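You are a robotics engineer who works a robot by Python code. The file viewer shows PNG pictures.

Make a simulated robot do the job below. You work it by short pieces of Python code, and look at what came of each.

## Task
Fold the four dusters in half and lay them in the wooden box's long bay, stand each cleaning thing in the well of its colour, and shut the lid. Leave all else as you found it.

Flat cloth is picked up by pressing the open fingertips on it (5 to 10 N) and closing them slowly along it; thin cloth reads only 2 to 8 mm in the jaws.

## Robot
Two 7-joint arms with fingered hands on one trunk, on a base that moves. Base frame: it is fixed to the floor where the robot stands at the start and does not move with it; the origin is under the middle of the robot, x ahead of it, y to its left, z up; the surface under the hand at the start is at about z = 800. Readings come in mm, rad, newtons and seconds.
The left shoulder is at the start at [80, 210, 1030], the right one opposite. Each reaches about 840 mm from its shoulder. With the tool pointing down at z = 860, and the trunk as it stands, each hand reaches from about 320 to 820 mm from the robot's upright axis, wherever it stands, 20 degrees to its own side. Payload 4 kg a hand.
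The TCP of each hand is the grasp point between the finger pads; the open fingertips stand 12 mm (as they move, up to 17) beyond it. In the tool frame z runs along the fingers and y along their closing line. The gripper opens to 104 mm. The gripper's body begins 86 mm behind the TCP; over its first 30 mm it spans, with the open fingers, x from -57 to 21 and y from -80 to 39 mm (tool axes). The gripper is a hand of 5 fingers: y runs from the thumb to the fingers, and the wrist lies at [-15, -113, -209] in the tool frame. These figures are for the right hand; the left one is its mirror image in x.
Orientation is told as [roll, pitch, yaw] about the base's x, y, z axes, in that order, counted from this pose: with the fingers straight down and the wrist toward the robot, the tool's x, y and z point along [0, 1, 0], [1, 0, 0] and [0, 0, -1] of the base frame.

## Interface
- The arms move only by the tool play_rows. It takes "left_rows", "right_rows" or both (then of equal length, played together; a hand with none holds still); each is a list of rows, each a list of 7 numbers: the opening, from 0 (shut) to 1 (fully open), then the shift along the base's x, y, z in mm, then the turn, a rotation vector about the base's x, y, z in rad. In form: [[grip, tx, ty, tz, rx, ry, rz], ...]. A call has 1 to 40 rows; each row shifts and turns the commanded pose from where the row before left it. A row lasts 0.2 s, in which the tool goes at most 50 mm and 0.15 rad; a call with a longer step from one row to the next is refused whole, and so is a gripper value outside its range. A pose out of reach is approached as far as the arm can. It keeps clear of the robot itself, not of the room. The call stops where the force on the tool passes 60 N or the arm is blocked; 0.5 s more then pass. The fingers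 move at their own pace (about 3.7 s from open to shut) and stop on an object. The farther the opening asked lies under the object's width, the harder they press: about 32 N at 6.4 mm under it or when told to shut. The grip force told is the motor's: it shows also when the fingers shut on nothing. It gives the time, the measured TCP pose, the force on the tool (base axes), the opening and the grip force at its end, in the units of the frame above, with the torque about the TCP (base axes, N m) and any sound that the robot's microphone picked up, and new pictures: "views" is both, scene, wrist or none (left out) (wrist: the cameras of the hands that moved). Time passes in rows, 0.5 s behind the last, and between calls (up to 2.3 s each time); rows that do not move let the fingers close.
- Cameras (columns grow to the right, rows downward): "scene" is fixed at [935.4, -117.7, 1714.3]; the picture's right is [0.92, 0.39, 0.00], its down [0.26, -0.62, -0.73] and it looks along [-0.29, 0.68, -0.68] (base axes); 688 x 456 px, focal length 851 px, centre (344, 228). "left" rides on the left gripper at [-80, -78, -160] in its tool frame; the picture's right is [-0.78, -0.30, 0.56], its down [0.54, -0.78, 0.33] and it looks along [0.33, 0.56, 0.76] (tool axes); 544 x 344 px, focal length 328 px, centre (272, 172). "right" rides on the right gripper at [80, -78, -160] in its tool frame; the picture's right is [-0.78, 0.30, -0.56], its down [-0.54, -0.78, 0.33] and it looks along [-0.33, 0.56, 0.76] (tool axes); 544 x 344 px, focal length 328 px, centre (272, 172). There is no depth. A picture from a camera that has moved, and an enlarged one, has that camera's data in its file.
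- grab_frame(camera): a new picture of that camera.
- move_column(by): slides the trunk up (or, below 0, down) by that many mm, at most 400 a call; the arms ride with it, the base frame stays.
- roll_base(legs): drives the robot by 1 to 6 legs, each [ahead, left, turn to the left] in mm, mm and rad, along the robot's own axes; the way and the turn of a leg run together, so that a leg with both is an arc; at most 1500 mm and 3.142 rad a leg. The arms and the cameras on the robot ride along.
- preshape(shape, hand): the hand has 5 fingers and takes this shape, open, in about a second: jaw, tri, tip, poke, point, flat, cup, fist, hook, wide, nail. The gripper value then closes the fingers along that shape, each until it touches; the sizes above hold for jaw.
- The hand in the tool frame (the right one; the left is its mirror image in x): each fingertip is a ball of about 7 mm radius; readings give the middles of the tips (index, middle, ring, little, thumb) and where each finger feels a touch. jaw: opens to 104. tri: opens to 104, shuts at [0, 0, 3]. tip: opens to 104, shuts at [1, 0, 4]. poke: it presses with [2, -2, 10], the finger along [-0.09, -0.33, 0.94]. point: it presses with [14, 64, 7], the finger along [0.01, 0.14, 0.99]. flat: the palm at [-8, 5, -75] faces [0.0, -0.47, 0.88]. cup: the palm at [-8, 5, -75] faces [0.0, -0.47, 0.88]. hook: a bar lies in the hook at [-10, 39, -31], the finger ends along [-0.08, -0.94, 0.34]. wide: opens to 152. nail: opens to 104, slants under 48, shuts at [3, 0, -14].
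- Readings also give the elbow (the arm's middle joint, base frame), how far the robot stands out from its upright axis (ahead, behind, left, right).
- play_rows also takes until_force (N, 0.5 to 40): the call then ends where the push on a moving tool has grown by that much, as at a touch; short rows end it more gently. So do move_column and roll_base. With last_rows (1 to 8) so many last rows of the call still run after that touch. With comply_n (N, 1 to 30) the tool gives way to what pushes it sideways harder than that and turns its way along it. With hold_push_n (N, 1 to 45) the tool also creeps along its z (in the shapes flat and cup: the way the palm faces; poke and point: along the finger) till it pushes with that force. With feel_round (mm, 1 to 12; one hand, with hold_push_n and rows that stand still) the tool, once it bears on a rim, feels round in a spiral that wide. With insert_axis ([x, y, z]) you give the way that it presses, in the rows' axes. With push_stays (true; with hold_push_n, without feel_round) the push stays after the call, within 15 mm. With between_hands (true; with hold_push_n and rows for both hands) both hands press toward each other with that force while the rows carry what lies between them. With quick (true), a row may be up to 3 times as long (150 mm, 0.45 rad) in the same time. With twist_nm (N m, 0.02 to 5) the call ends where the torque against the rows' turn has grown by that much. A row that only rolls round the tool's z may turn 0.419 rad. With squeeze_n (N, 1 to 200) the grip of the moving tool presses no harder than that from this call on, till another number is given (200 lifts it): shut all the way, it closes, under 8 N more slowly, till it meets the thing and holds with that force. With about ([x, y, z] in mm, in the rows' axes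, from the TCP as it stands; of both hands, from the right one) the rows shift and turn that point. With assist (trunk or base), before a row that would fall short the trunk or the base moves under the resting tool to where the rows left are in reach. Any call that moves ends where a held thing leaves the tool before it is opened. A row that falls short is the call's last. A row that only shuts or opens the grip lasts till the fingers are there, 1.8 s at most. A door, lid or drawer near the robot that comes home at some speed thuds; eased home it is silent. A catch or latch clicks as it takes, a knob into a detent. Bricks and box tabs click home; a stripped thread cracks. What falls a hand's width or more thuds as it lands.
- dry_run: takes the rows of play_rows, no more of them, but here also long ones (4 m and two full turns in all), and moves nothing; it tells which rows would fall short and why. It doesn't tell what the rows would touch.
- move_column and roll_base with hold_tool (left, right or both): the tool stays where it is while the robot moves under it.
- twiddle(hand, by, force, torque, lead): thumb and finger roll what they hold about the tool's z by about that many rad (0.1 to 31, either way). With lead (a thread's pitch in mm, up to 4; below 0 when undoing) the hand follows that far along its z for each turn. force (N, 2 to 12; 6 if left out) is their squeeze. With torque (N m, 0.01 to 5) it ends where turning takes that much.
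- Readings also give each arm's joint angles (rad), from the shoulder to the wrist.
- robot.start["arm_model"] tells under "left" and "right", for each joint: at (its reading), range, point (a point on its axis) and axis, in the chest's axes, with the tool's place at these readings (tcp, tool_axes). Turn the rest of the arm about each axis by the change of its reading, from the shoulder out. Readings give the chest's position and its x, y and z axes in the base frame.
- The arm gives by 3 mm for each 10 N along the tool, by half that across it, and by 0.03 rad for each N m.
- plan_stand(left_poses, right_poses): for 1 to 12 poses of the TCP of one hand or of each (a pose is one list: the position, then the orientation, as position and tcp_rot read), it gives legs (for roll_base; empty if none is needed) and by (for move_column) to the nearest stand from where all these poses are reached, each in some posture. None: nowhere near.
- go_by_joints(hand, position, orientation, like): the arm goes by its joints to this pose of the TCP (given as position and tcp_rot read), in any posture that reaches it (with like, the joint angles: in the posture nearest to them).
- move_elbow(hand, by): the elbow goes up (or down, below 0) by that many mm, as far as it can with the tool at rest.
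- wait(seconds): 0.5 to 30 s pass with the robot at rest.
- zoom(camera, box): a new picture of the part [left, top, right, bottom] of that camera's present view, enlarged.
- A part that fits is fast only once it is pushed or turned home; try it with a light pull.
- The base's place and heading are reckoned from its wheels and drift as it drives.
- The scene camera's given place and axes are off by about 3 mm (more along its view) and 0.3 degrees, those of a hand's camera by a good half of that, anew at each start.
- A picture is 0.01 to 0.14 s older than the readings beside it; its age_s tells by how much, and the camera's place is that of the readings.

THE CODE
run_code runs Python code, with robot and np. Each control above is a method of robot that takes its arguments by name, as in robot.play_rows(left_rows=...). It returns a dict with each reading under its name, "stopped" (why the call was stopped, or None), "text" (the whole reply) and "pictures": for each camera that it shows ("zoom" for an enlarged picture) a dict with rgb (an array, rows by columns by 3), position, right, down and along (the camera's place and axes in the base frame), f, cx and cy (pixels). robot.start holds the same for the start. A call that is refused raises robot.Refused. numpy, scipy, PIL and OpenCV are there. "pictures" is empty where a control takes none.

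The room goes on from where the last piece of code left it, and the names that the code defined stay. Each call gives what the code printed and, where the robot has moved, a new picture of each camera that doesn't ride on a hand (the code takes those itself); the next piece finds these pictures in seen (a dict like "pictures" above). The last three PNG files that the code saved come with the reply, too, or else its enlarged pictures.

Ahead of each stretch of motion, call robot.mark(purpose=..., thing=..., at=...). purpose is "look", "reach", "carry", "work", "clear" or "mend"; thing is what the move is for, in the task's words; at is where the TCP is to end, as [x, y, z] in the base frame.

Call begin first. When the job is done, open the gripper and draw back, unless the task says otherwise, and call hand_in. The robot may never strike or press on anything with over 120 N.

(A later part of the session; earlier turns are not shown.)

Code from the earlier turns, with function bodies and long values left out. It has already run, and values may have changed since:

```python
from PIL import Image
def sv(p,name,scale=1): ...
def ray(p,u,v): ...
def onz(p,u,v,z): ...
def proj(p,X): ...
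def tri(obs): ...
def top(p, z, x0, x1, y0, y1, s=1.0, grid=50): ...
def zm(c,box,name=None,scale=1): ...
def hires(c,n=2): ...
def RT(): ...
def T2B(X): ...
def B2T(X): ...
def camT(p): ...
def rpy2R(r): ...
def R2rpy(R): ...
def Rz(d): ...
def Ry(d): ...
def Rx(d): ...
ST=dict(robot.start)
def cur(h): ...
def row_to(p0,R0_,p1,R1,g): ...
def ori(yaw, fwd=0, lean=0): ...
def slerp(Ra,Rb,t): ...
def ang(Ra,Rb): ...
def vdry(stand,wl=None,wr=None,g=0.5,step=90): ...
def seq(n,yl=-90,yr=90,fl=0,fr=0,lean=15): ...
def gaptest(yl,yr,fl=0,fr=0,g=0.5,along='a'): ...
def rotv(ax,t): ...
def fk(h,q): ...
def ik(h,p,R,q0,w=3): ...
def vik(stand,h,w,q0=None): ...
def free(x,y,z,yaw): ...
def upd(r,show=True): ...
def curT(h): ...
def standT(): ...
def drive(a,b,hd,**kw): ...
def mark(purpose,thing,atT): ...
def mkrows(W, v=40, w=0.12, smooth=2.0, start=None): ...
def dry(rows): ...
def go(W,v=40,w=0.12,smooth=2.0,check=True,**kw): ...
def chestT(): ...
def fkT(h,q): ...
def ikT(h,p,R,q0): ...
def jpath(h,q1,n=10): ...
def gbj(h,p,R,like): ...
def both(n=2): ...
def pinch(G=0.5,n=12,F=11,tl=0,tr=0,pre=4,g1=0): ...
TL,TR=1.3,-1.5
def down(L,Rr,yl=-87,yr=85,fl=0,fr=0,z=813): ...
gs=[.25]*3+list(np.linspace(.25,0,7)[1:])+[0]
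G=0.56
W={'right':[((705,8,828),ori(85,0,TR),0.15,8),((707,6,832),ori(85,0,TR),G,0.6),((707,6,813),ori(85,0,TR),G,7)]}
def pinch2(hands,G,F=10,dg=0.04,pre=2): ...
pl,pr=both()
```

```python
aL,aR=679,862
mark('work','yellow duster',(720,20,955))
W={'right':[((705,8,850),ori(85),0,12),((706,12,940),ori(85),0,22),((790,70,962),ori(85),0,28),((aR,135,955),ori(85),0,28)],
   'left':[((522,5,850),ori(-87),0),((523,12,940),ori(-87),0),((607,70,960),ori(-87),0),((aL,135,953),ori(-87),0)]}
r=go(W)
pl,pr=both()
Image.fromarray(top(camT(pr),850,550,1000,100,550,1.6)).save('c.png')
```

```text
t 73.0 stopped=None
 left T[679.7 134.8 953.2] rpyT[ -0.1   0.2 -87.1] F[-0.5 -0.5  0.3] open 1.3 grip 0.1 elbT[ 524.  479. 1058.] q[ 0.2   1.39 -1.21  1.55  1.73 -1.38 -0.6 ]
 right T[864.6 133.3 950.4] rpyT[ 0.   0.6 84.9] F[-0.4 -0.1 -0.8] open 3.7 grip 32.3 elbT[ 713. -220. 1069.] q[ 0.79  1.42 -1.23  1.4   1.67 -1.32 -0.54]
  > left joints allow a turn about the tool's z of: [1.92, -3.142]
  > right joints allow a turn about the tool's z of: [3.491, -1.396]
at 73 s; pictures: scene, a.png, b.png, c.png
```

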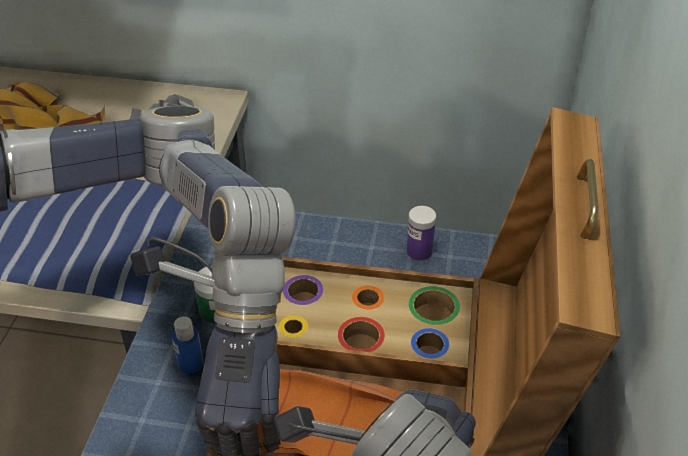

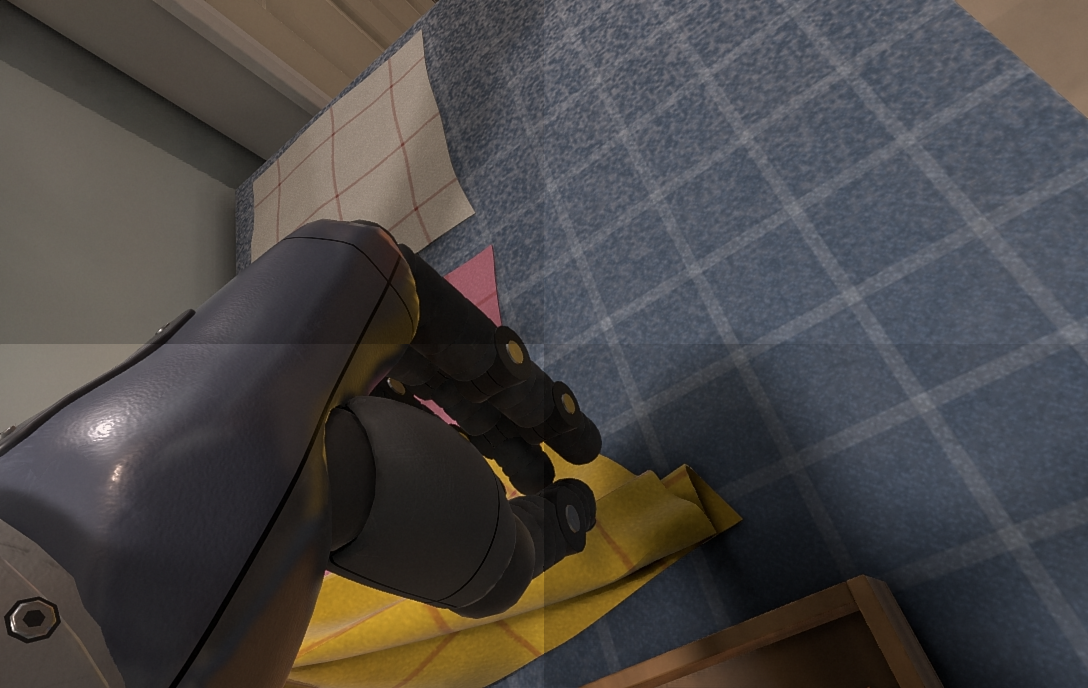

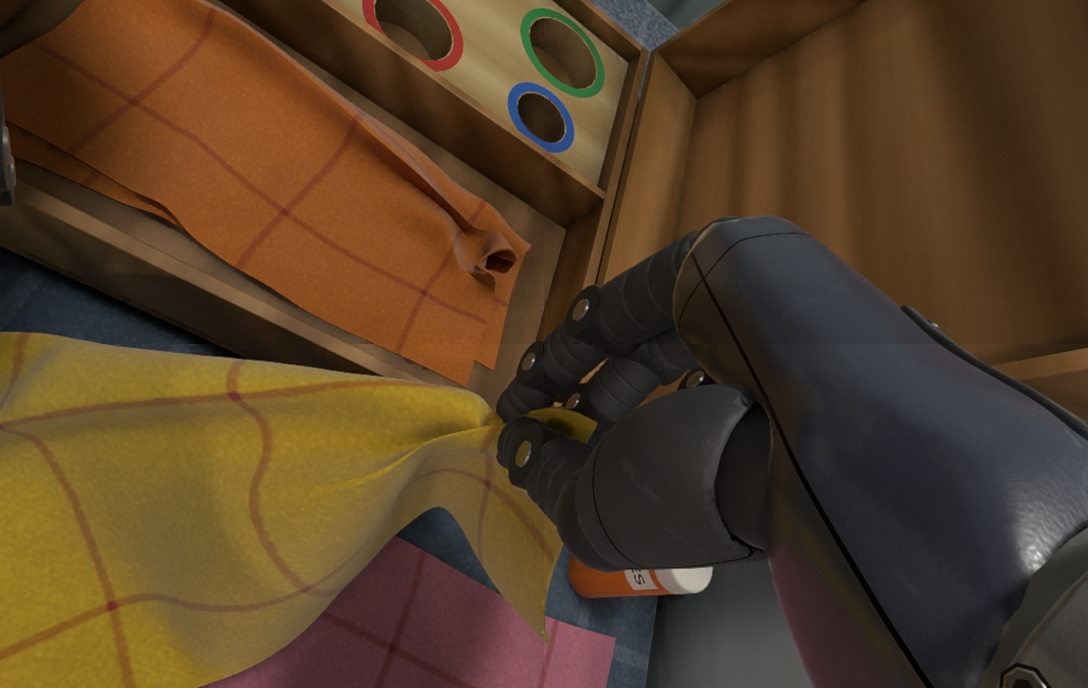

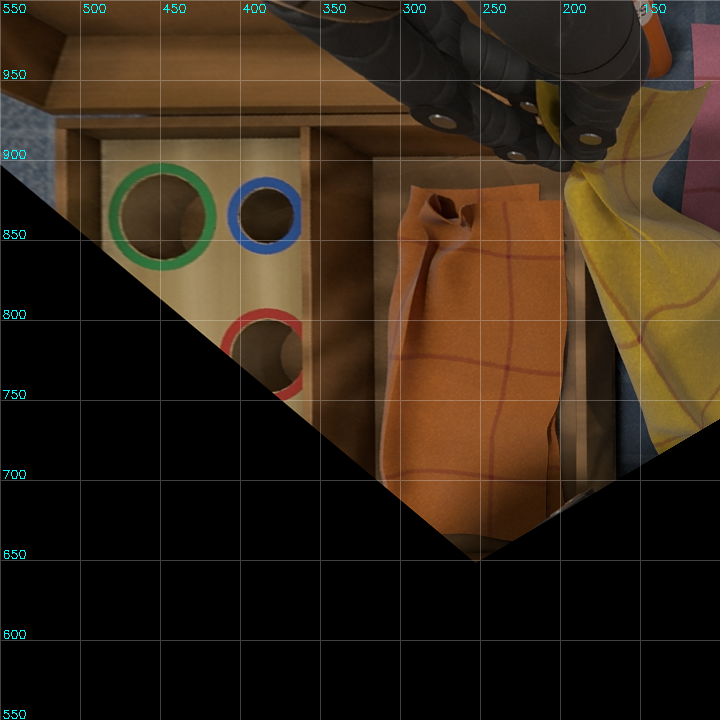

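```python
Image.fromarray(np.hstack([top(camT(p),805,550,1000,-120,220,2) for p in(pl,pr)])).save('c.png')
zm('left',[130,180,400,344],'a.png',2);zm('right',[0,140,320,344],'b.png',2)
```

```text
at 73 s; pictures: c.png, a.png, b.png
```

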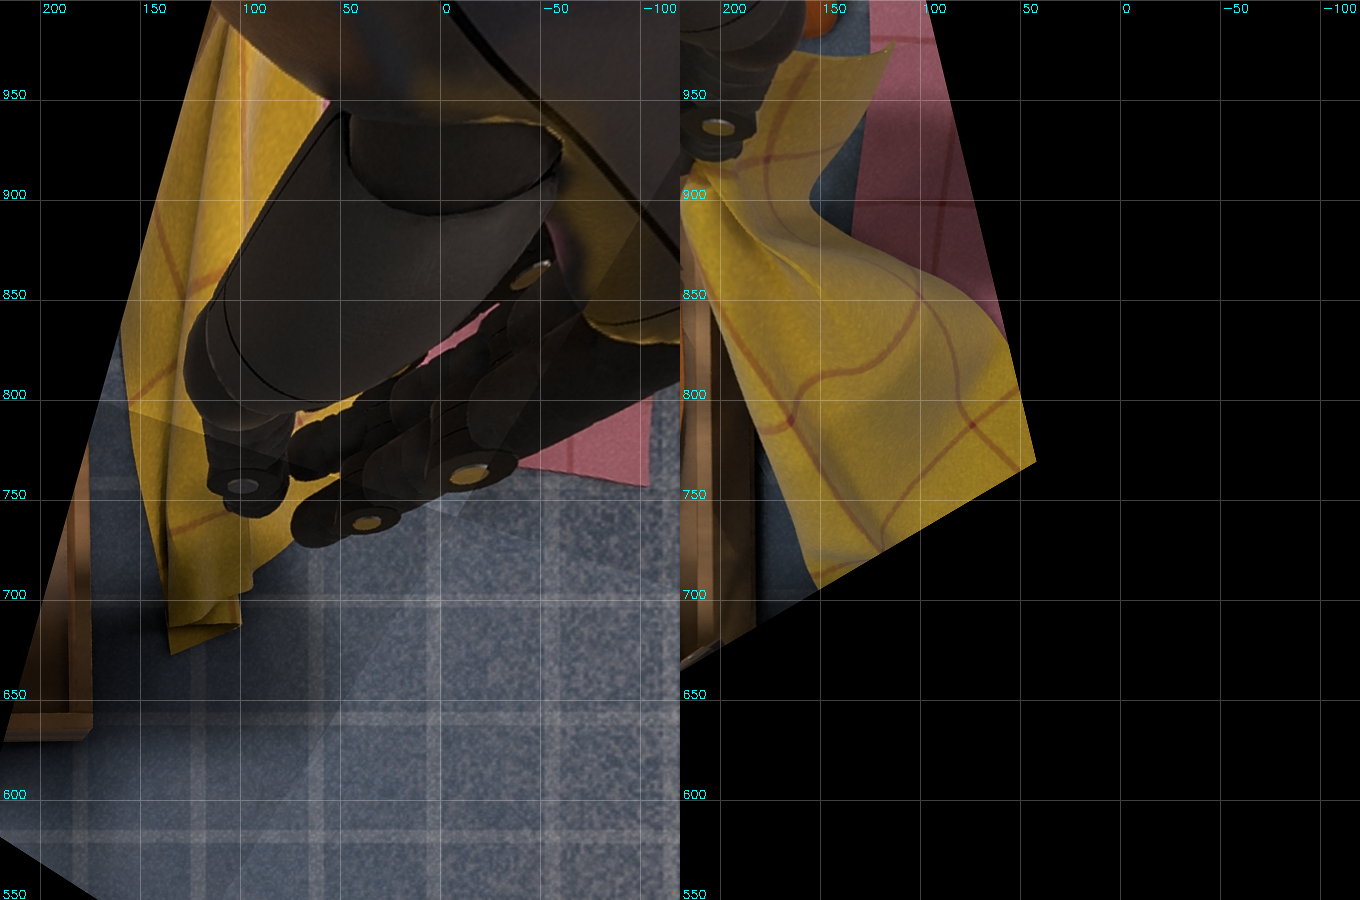

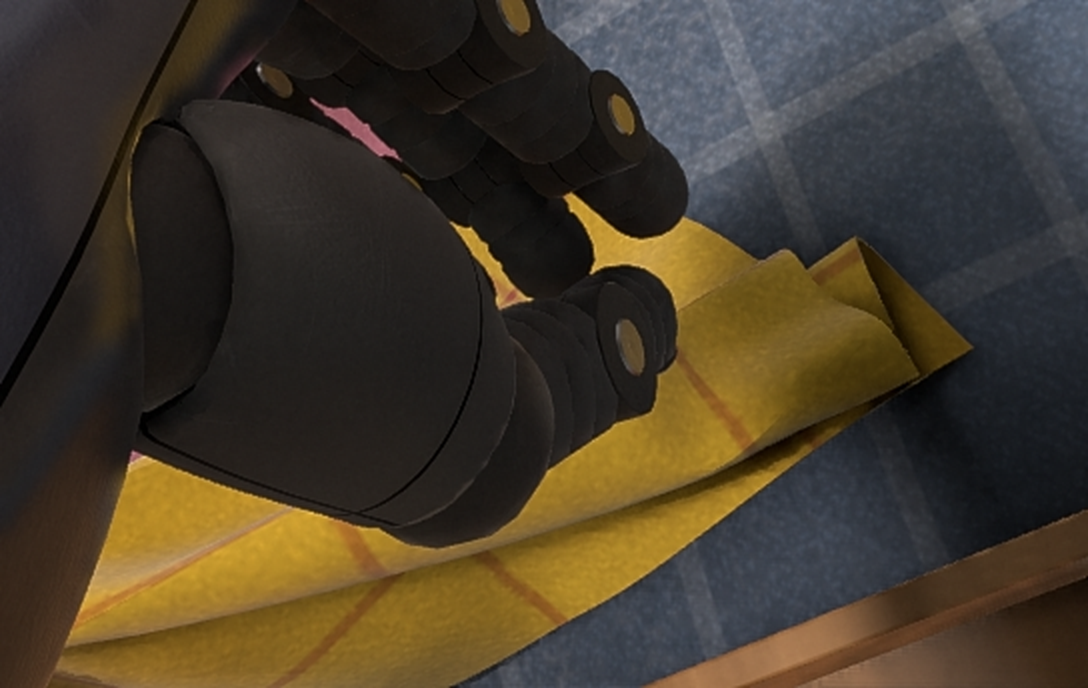

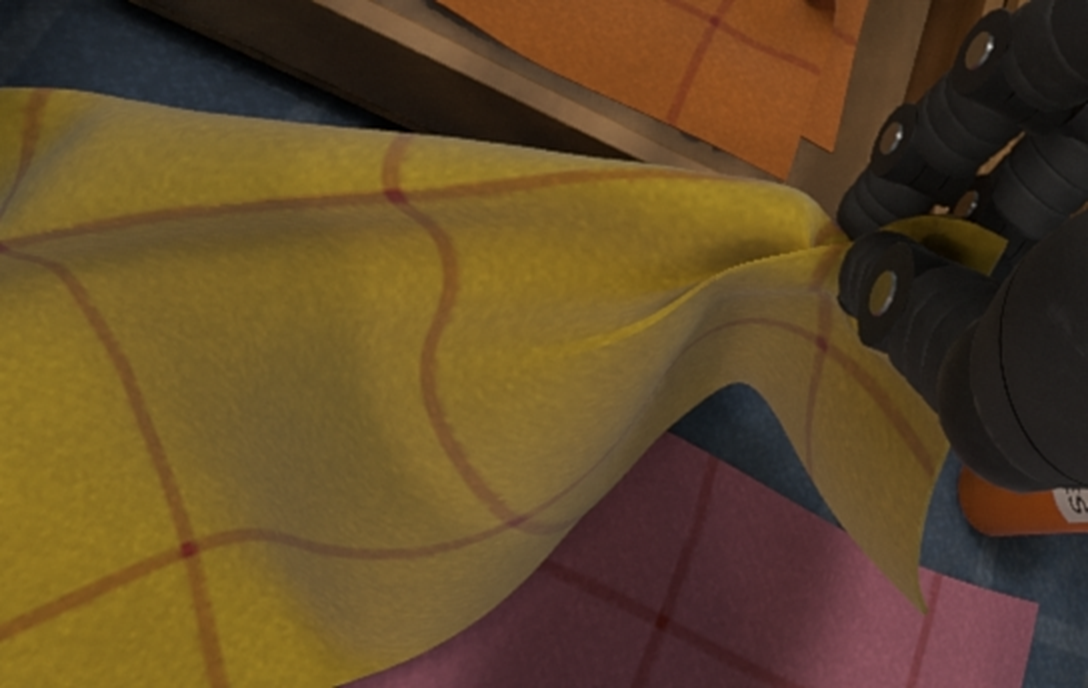

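```python
mark('mend','yellow duster',(728,100,885))
G=0.58
W={'right':[((880,90,915),ori(85),0,14),((897,55,852),ori(85),0,14)],
   'left':[((695,115,925),ori(-87),G),((715,95,890),ori(-87),G)]}
r=go(W)
pl,pr=both()
Image.fromarray(np.hstack([top(camT(p),805,600,950,-100,220,2.2) for p in(pl,pr)])).save('c.png')
```

```text
t 75.9 stopped=None
 left T[715.7  94.8 890.3] rpyT[ -0.1   0.  -87.1] F[-1.7 -1.   0.5] open 61.4 grip 0.1 elbT[ 542.  441. 1035.] q[ 0.05  1.3  -1.3   1.36  1.65 -1.26 -0.7 ]
 right T[896.2  54.8 851.4] rpyT[-0.1  0.1 84.9] F[-2.5  1.3  0.4] open 3.7 grip 32.2 elbT[ 674. -253. 1010.] q[ 0.95  1.21 -1.3   1.3   1.63 -1.28 -0.87]
  > left joints allow a turn about the tool's z of: [1.571, -3.84]
  > right joints allow a turn about the tool's z of: [3.84, -1.92]
at 76 s; pictures: scene, a.png, b.png, c.png
```

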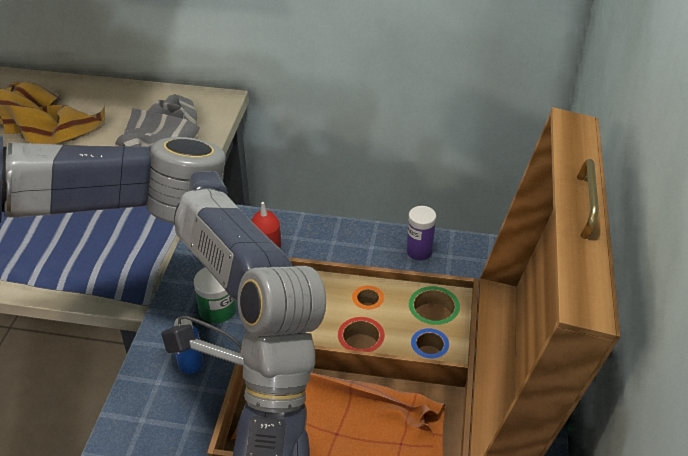

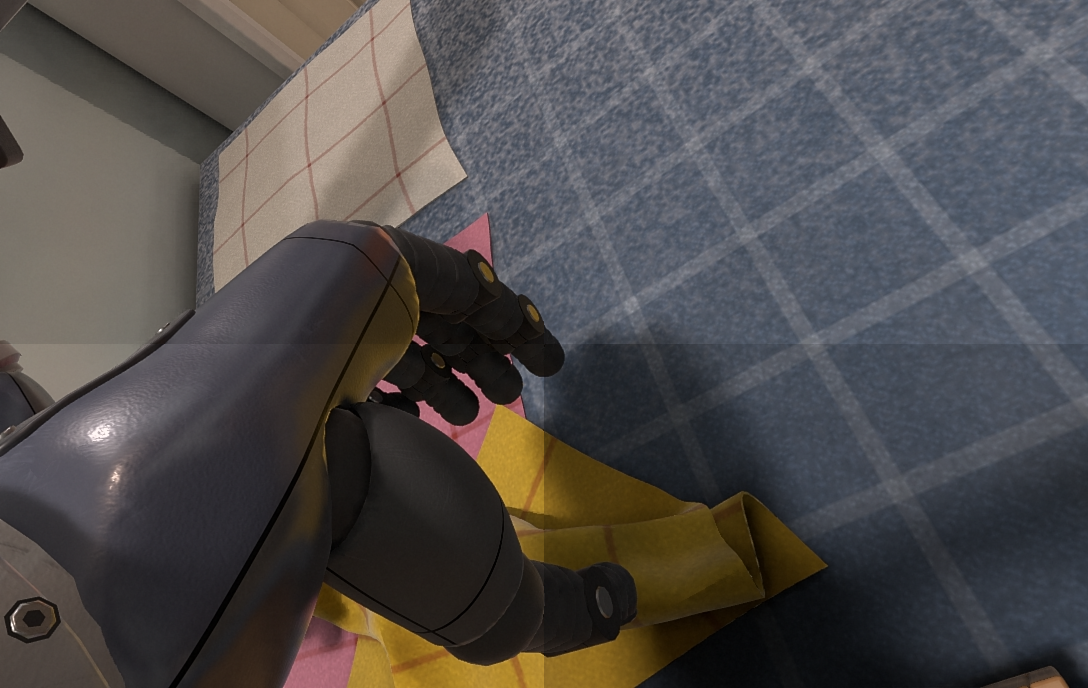

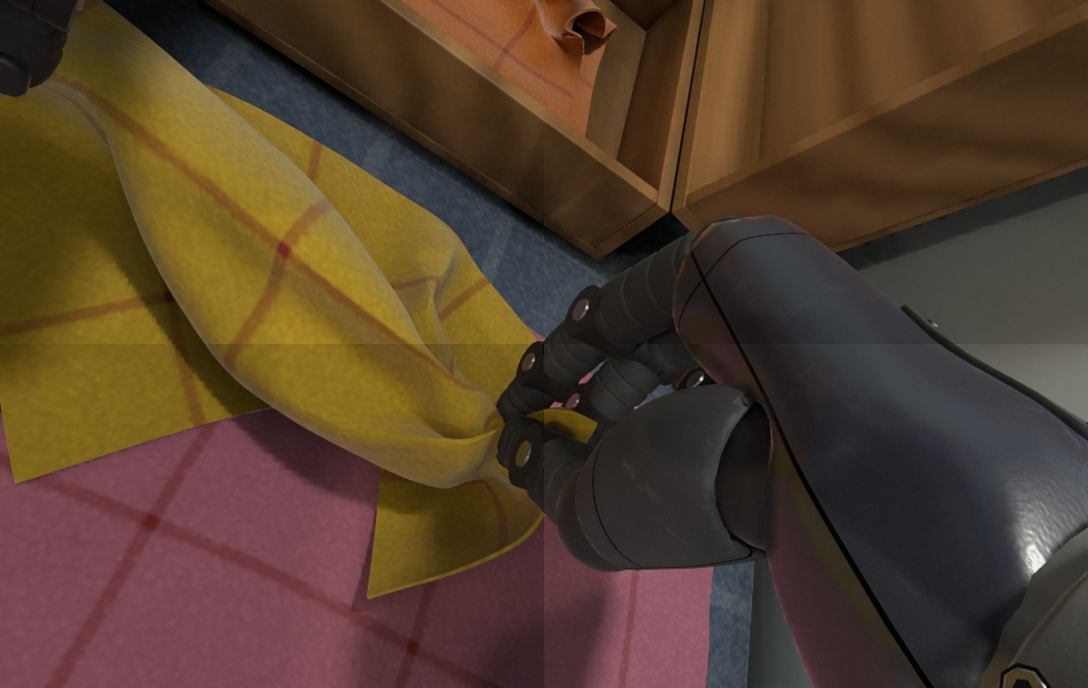

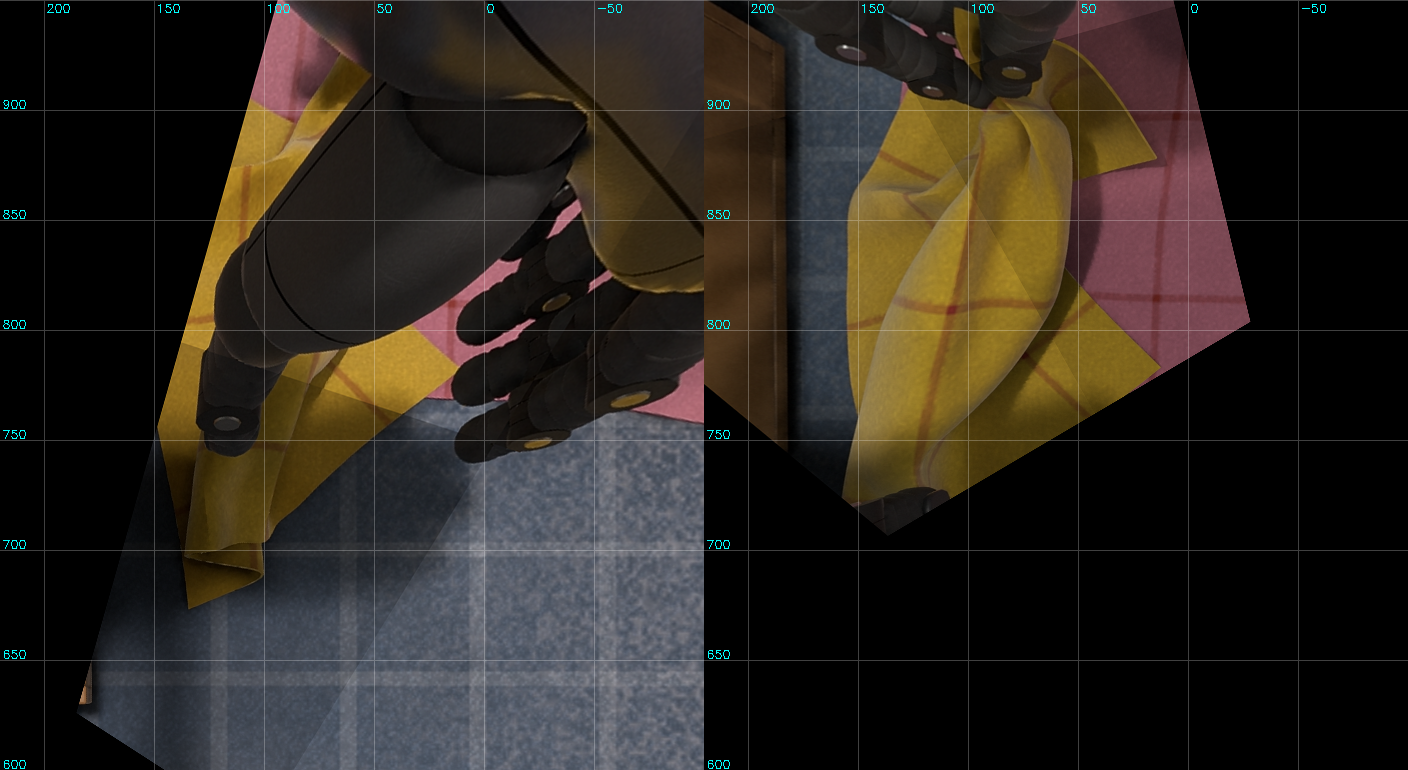

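```python
Rd=ori(-87,10,-22);tip=np.array([-6,37.5,3.7])
def tcp_for(tipT,R,tip): return np.array(tipT,float)-R@tip
p1=tcp_for((764,52,828),Rd,tip);p2=tcp_for((764,52,806.5),Rd,tip)
for n,t in(('mid',[11.5,37.5,4.3]),('thumb',[0,-39,3])): print(n,(p2+Rd@np.array(t)).round(1))
mark('mend','yellow duster',p2)
r=go({'left':[(p1,Rd,G,15),(p2,Rd,G,6)]},smooth=1.5)
pl,pr=both()
```

```text
mid [781.3  51.9 809.1]
thumb [765.8 122.7 836.2]
t 78.3 stopped=None
 left T[767.2  84.6 826.7] rpyT[ 11.3  20.9 -86.5] F[ 0.3 -0.6  3.5] open 60.5 grip 0.1 elbT[ 577.  370. 1063.] q[-0.22  1.39 -1.5   1.12  1.39 -1.23 -0.66]
 right T[896.4  55.  851.7] rpyT[-0.1  0.1 84.9] F[-3.1  0.7  0. ] open 3.7 grip 32.0 elbT[ 674. -252. 1010.] q[ 0.95  1.21 -1.3   1.3   1.63 -1.28 -0.86]
  > left joints allow a turn about the tool's z of: [1.047, -2.967]
at 78 s; pictures: scene, a.png, b.png
```

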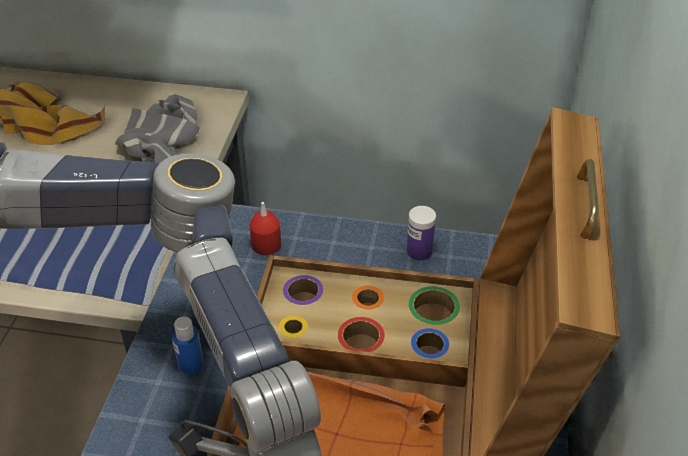

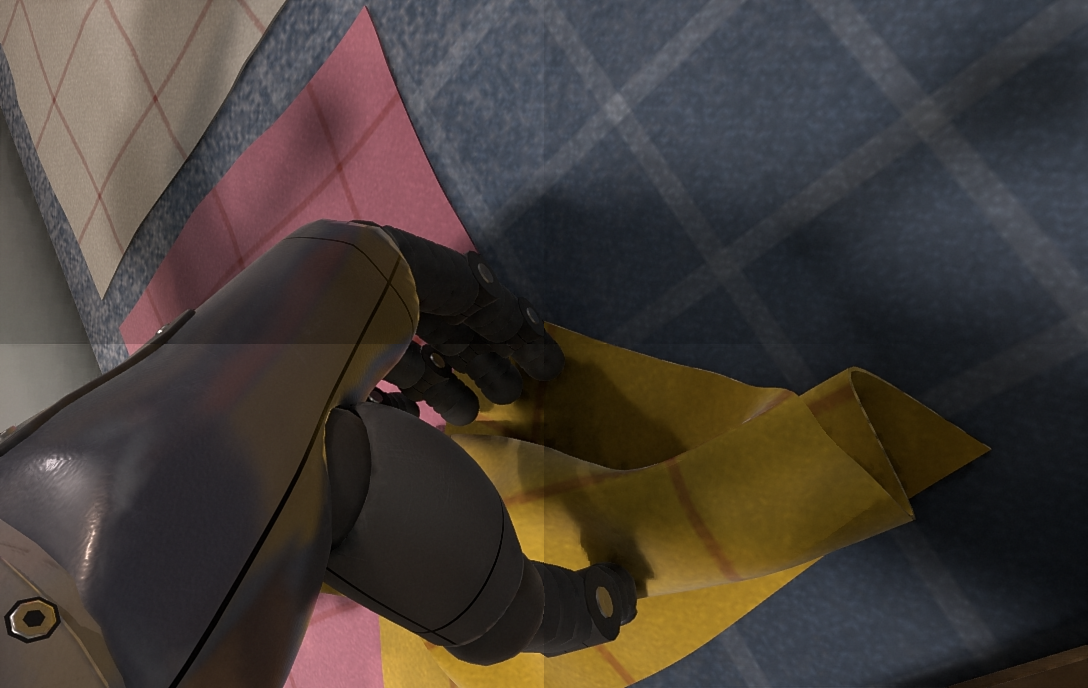

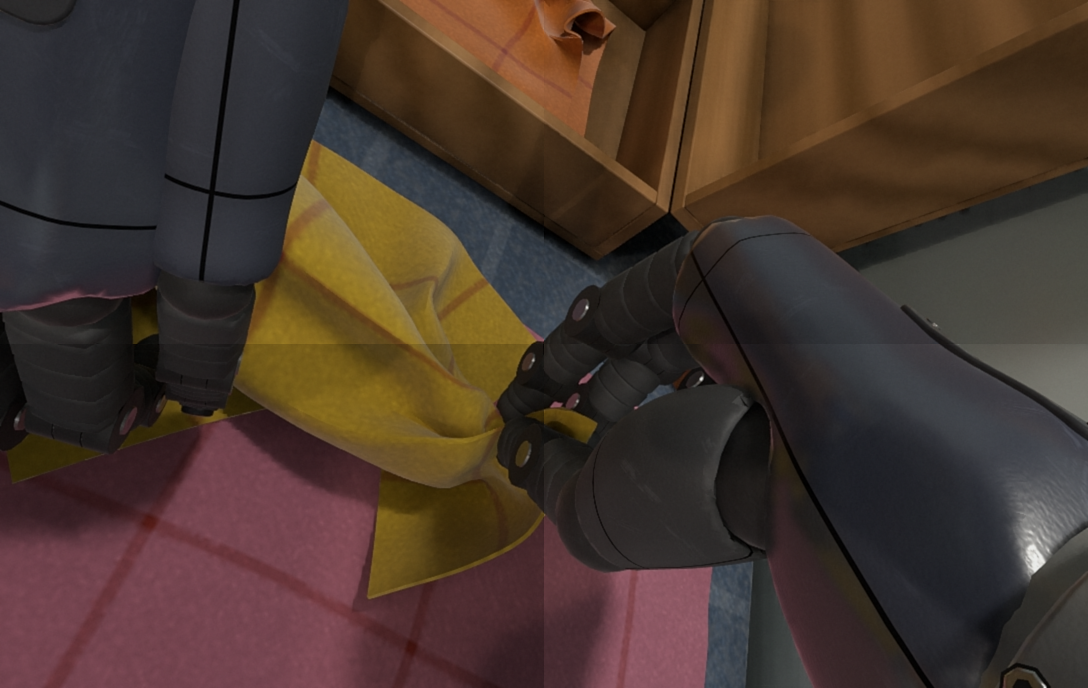

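```python
pL,RL=curT('left');pR,RR=curT('right')
mark('mend','yellow duster',pL+[-90,-122,0])
W={'left':[(pL+[-5,-3,-1],RL,G,5),(pL+[-50,-45,-1],RL,G,10)],'right':[(pR+[-1,-1,0],RR,0),(pR+[-12,-18,-4],RR,0)]}
r=go(W,smooth=1)
pl,pr=both()
Image.fromarray(np.hstack([top(camT(p),805,600,950,-100,220,2.2) for p in(pl,pr)])).save('c.png')
```

```text
t 80.5 stopped=None
 left T[719.7  41.9 826.3] rpyT[ 11.7  20.9 -86.1] F[2.7 3.  6.8] open 60.5 grip 0.0 elbT[ 581.  353. 1063.] q[-0.28  1.38 -1.52  1.26  1.32 -1.23 -0.45]
 right T[884.7  37.4 847.7] rpyT[-0.1  0.1 84.9] F[1.3 0.6 1.1] open 3.7 grip 31.8 elbT[ 660. -267. 1004.] q[ 1.02  1.19 -1.31  1.36  1.62 -1.3  -0.88]
  > left_touch: [[-10.4, 38.5, 12.0], -, -, -, -]
  > left joints allow a turn about the tool's z of: [1.222, -2.967]
  > right joints allow a turn about the tool's z of: [3.665, -2.094]
at 80 s; pictures: scene, a.png, b.png, c.png
```

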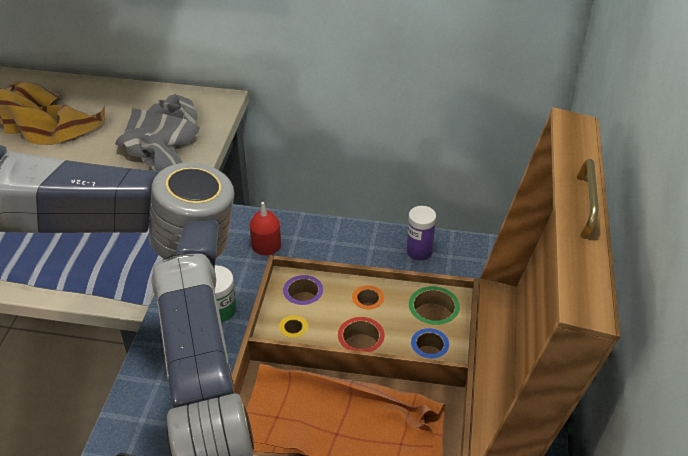

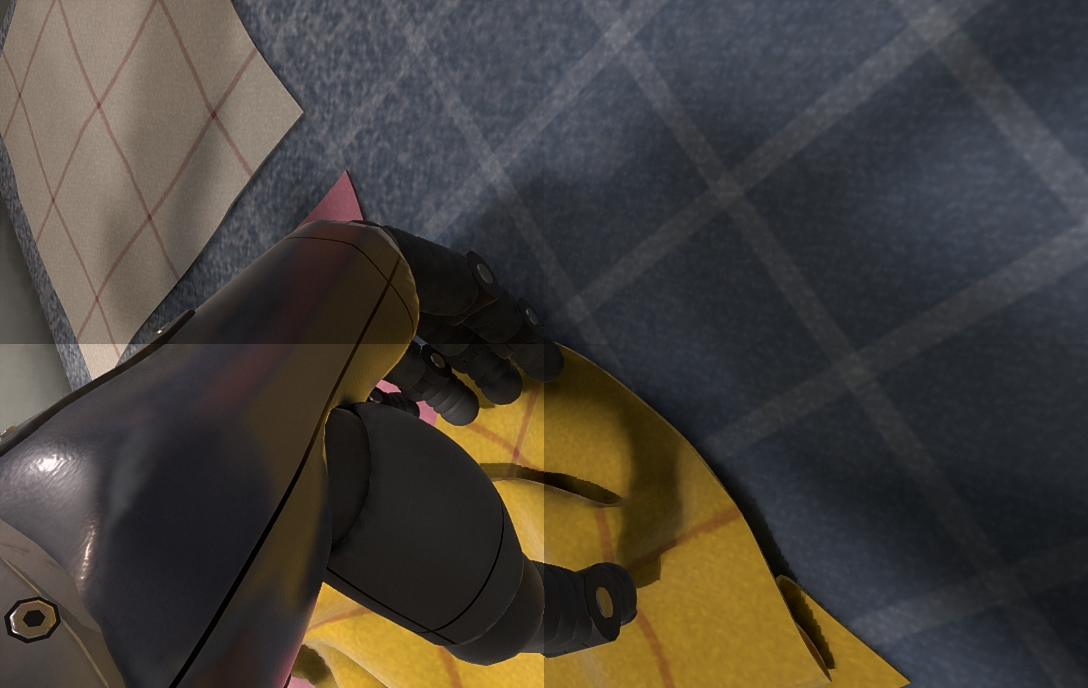

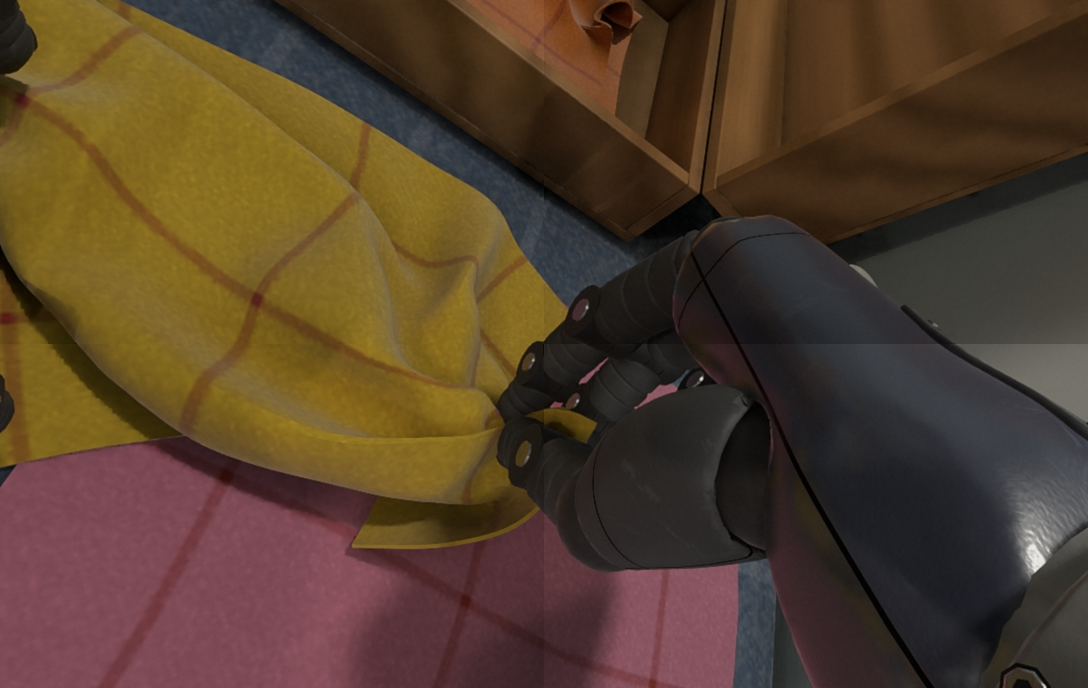

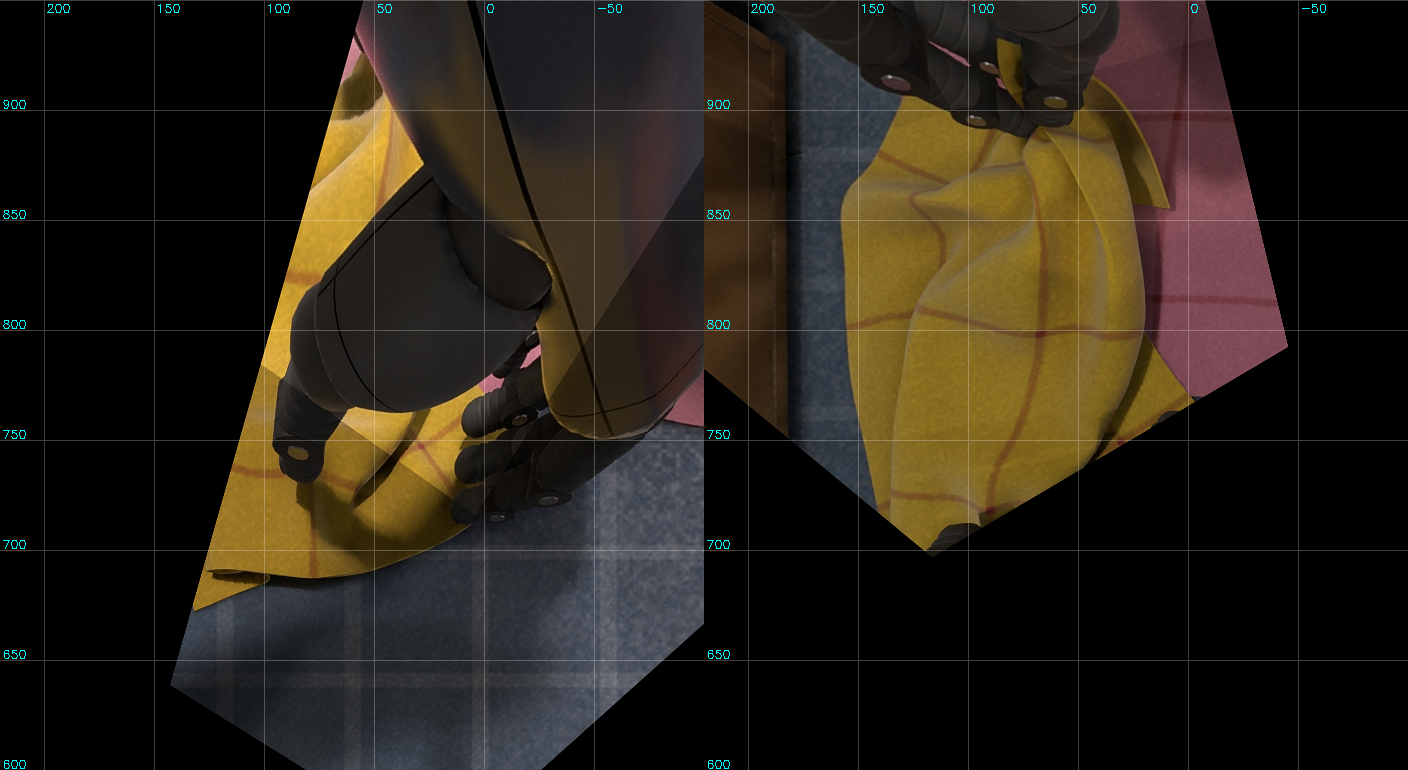

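```python
pL,RL=curT('left');pR,RR=curT('right')
W={'left':[(pL+[-28,-58,0.3],RL,G,10)],'right':[(pR+[-14,-22,-4],RR,0)]}
r=go(W,smooth=1)
pl,pr=both()
Image.fromarray(np.hstack([top(camT(p),805,600,950,-100,220,2.2) for p in(pl,pr)])).save('c.png')
```

```text
t 82.4 stopped=None
 left T[691.  -16.4 826.7] rpyT[ 11.7  21.1 -86.3] F[-0.1  4.5  9. ] open 60.9 grip 0.0 elbT[ 585.  304. 1064.] q[-0.44  1.38 -1.52  1.2   1.28 -1.24 -0.33]
 right T[871.1  15.7 843.8] rpyT[-0.1  0.1 84.9] F[-1.7  3.6  0.4] open 3.7 grip 31.9 elbT[ 642. -283. 1000.] q[ 1.11  1.17 -1.33  1.42  1.62 -1.31 -0.9 ]
  > left_touch: [[-9.6, 39.9, 10.7], -, -, -, -]
  > left joints allow a turn about the tool's z of: [1.047, -2.443]
  > right joints allow a turn about the tool's z of: [1.571, -2.269]
at 82 s; pictures: scene, a.png, b.png, c.png
```

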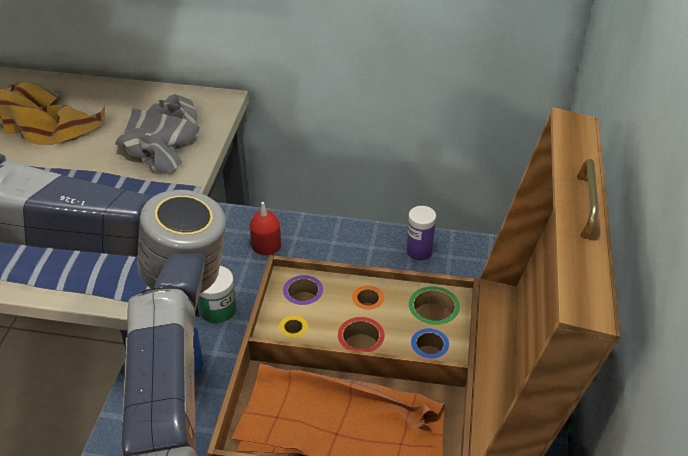

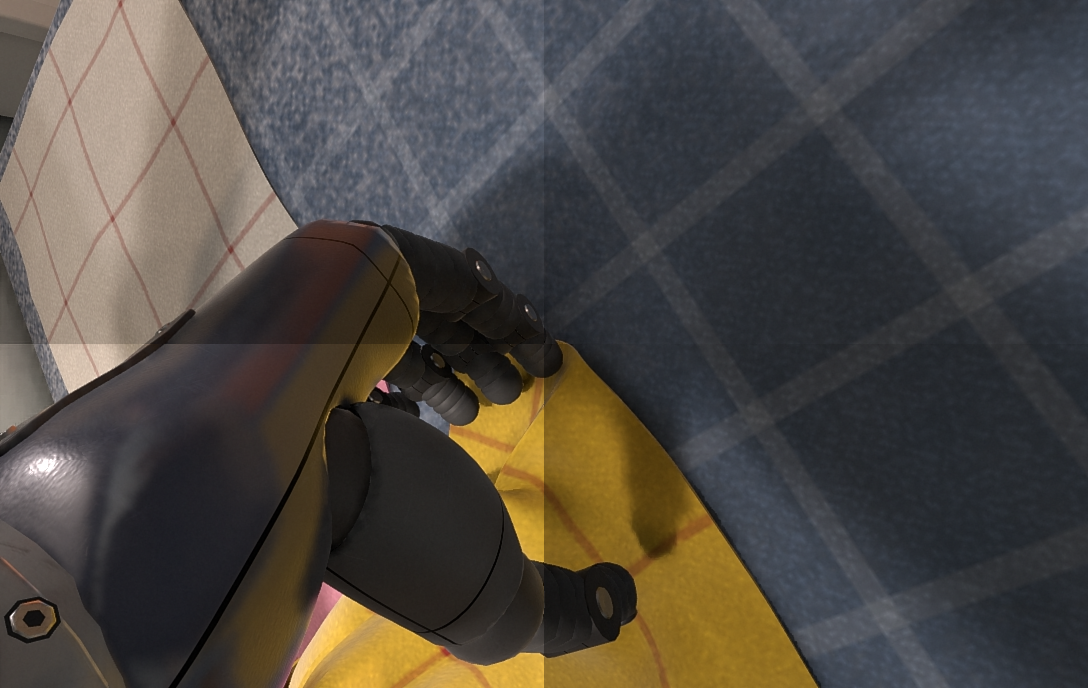

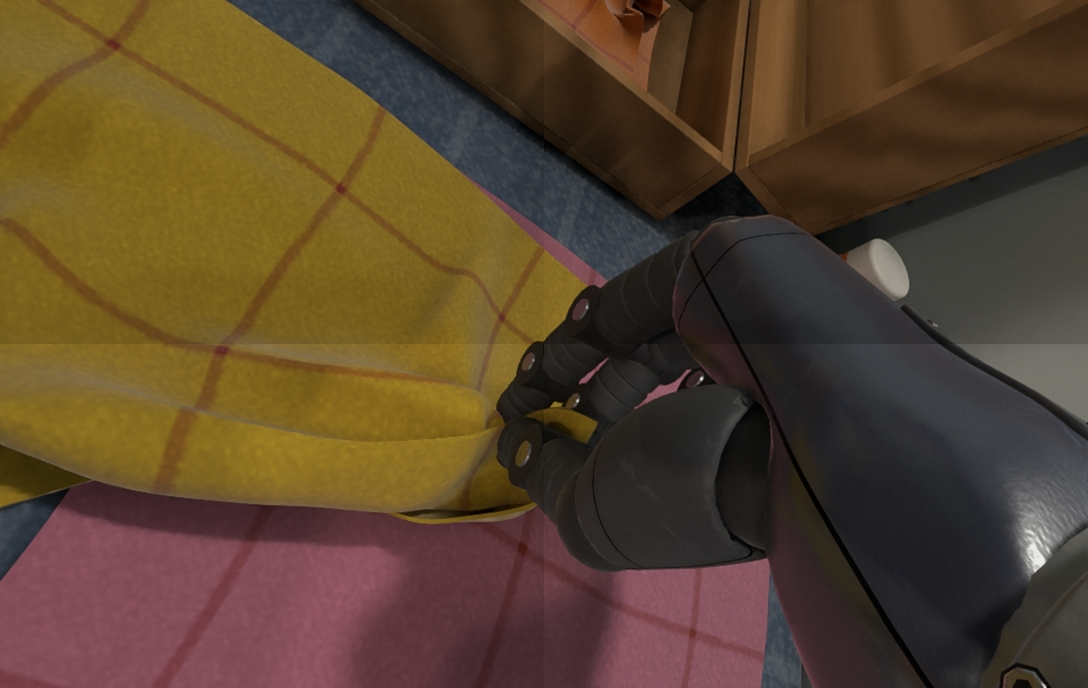

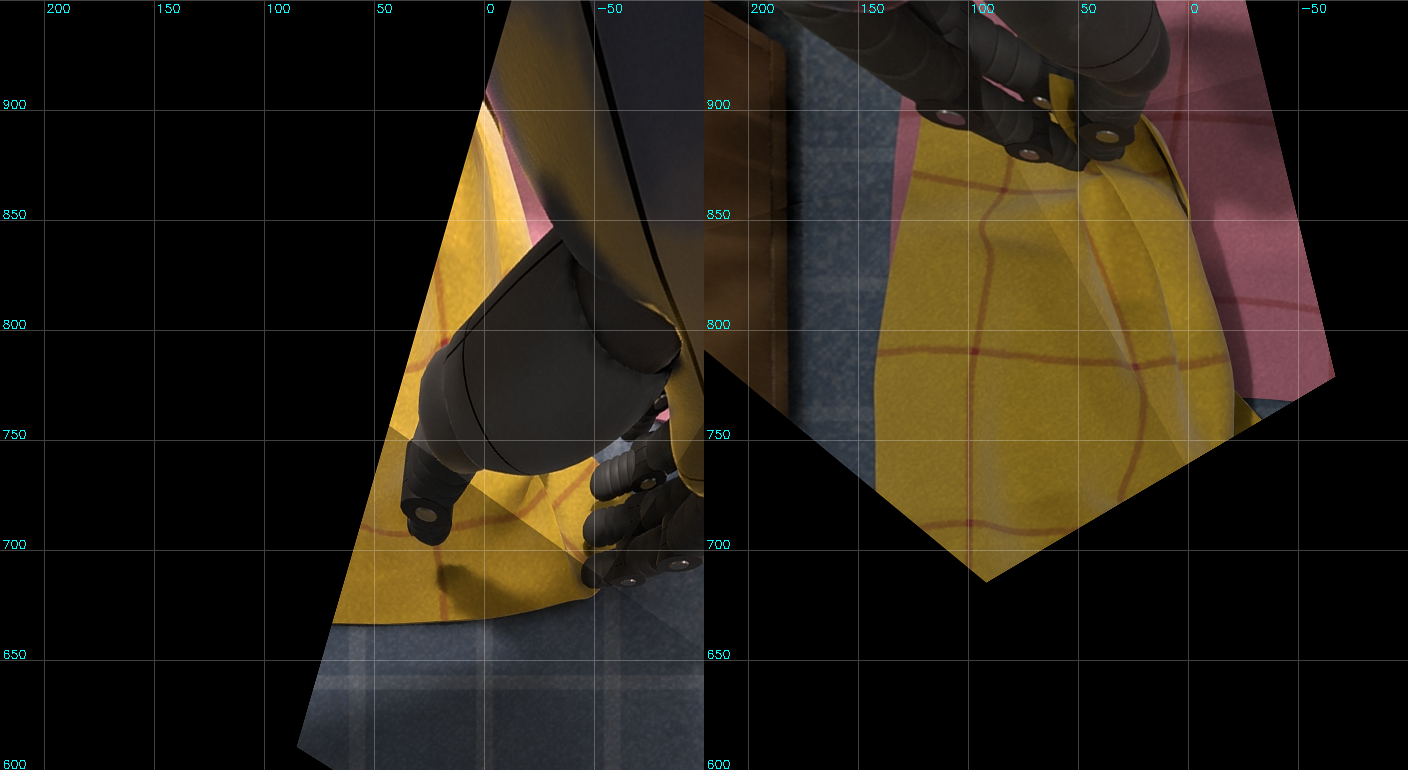

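```python
pL,RL=curT('left')
mark('mend','yellow duster',(697,20,812))
W={'left':[(pL+[0,3,16],RL,G,8),((696,20,842),ori(-84,0,TL),G,12),((696,20,826),ori(-84,0,TL),G,8)]}
r=go(W,smooth=1.5)
pl=hires('left',2);sv(pl,'a.png')
Image.fromarray(top(camT(pl),803,600,850,-100,150,3)).save('c.png')
```

```text
t 84.6 stopped=None
 left T[693.7  18.6 823.2] rpyT[ -0.2  -1.3 -84.2] F[ 0.3 -1.   1. ] open 61.6 grip 0.1 elbT[548. 398. 999.] q[-0.1   1.17 -1.39  1.34  1.47 -1.06 -0.55]
 right T[870.4  15.1 843.5] rpyT[-0.1  0.1 84.9] F[1.  2.8 2.2] open 3.7 grip 32.4 elbT[ 641. -284.  999.] q[ 1.11  1.17 -1.33  1.42  1.63 -1.31 -0.89]
  > left joints allow a turn about the tool's z of: [1.571, -3.491]
at 85 s; pictures: scene, a.png, c.png
```

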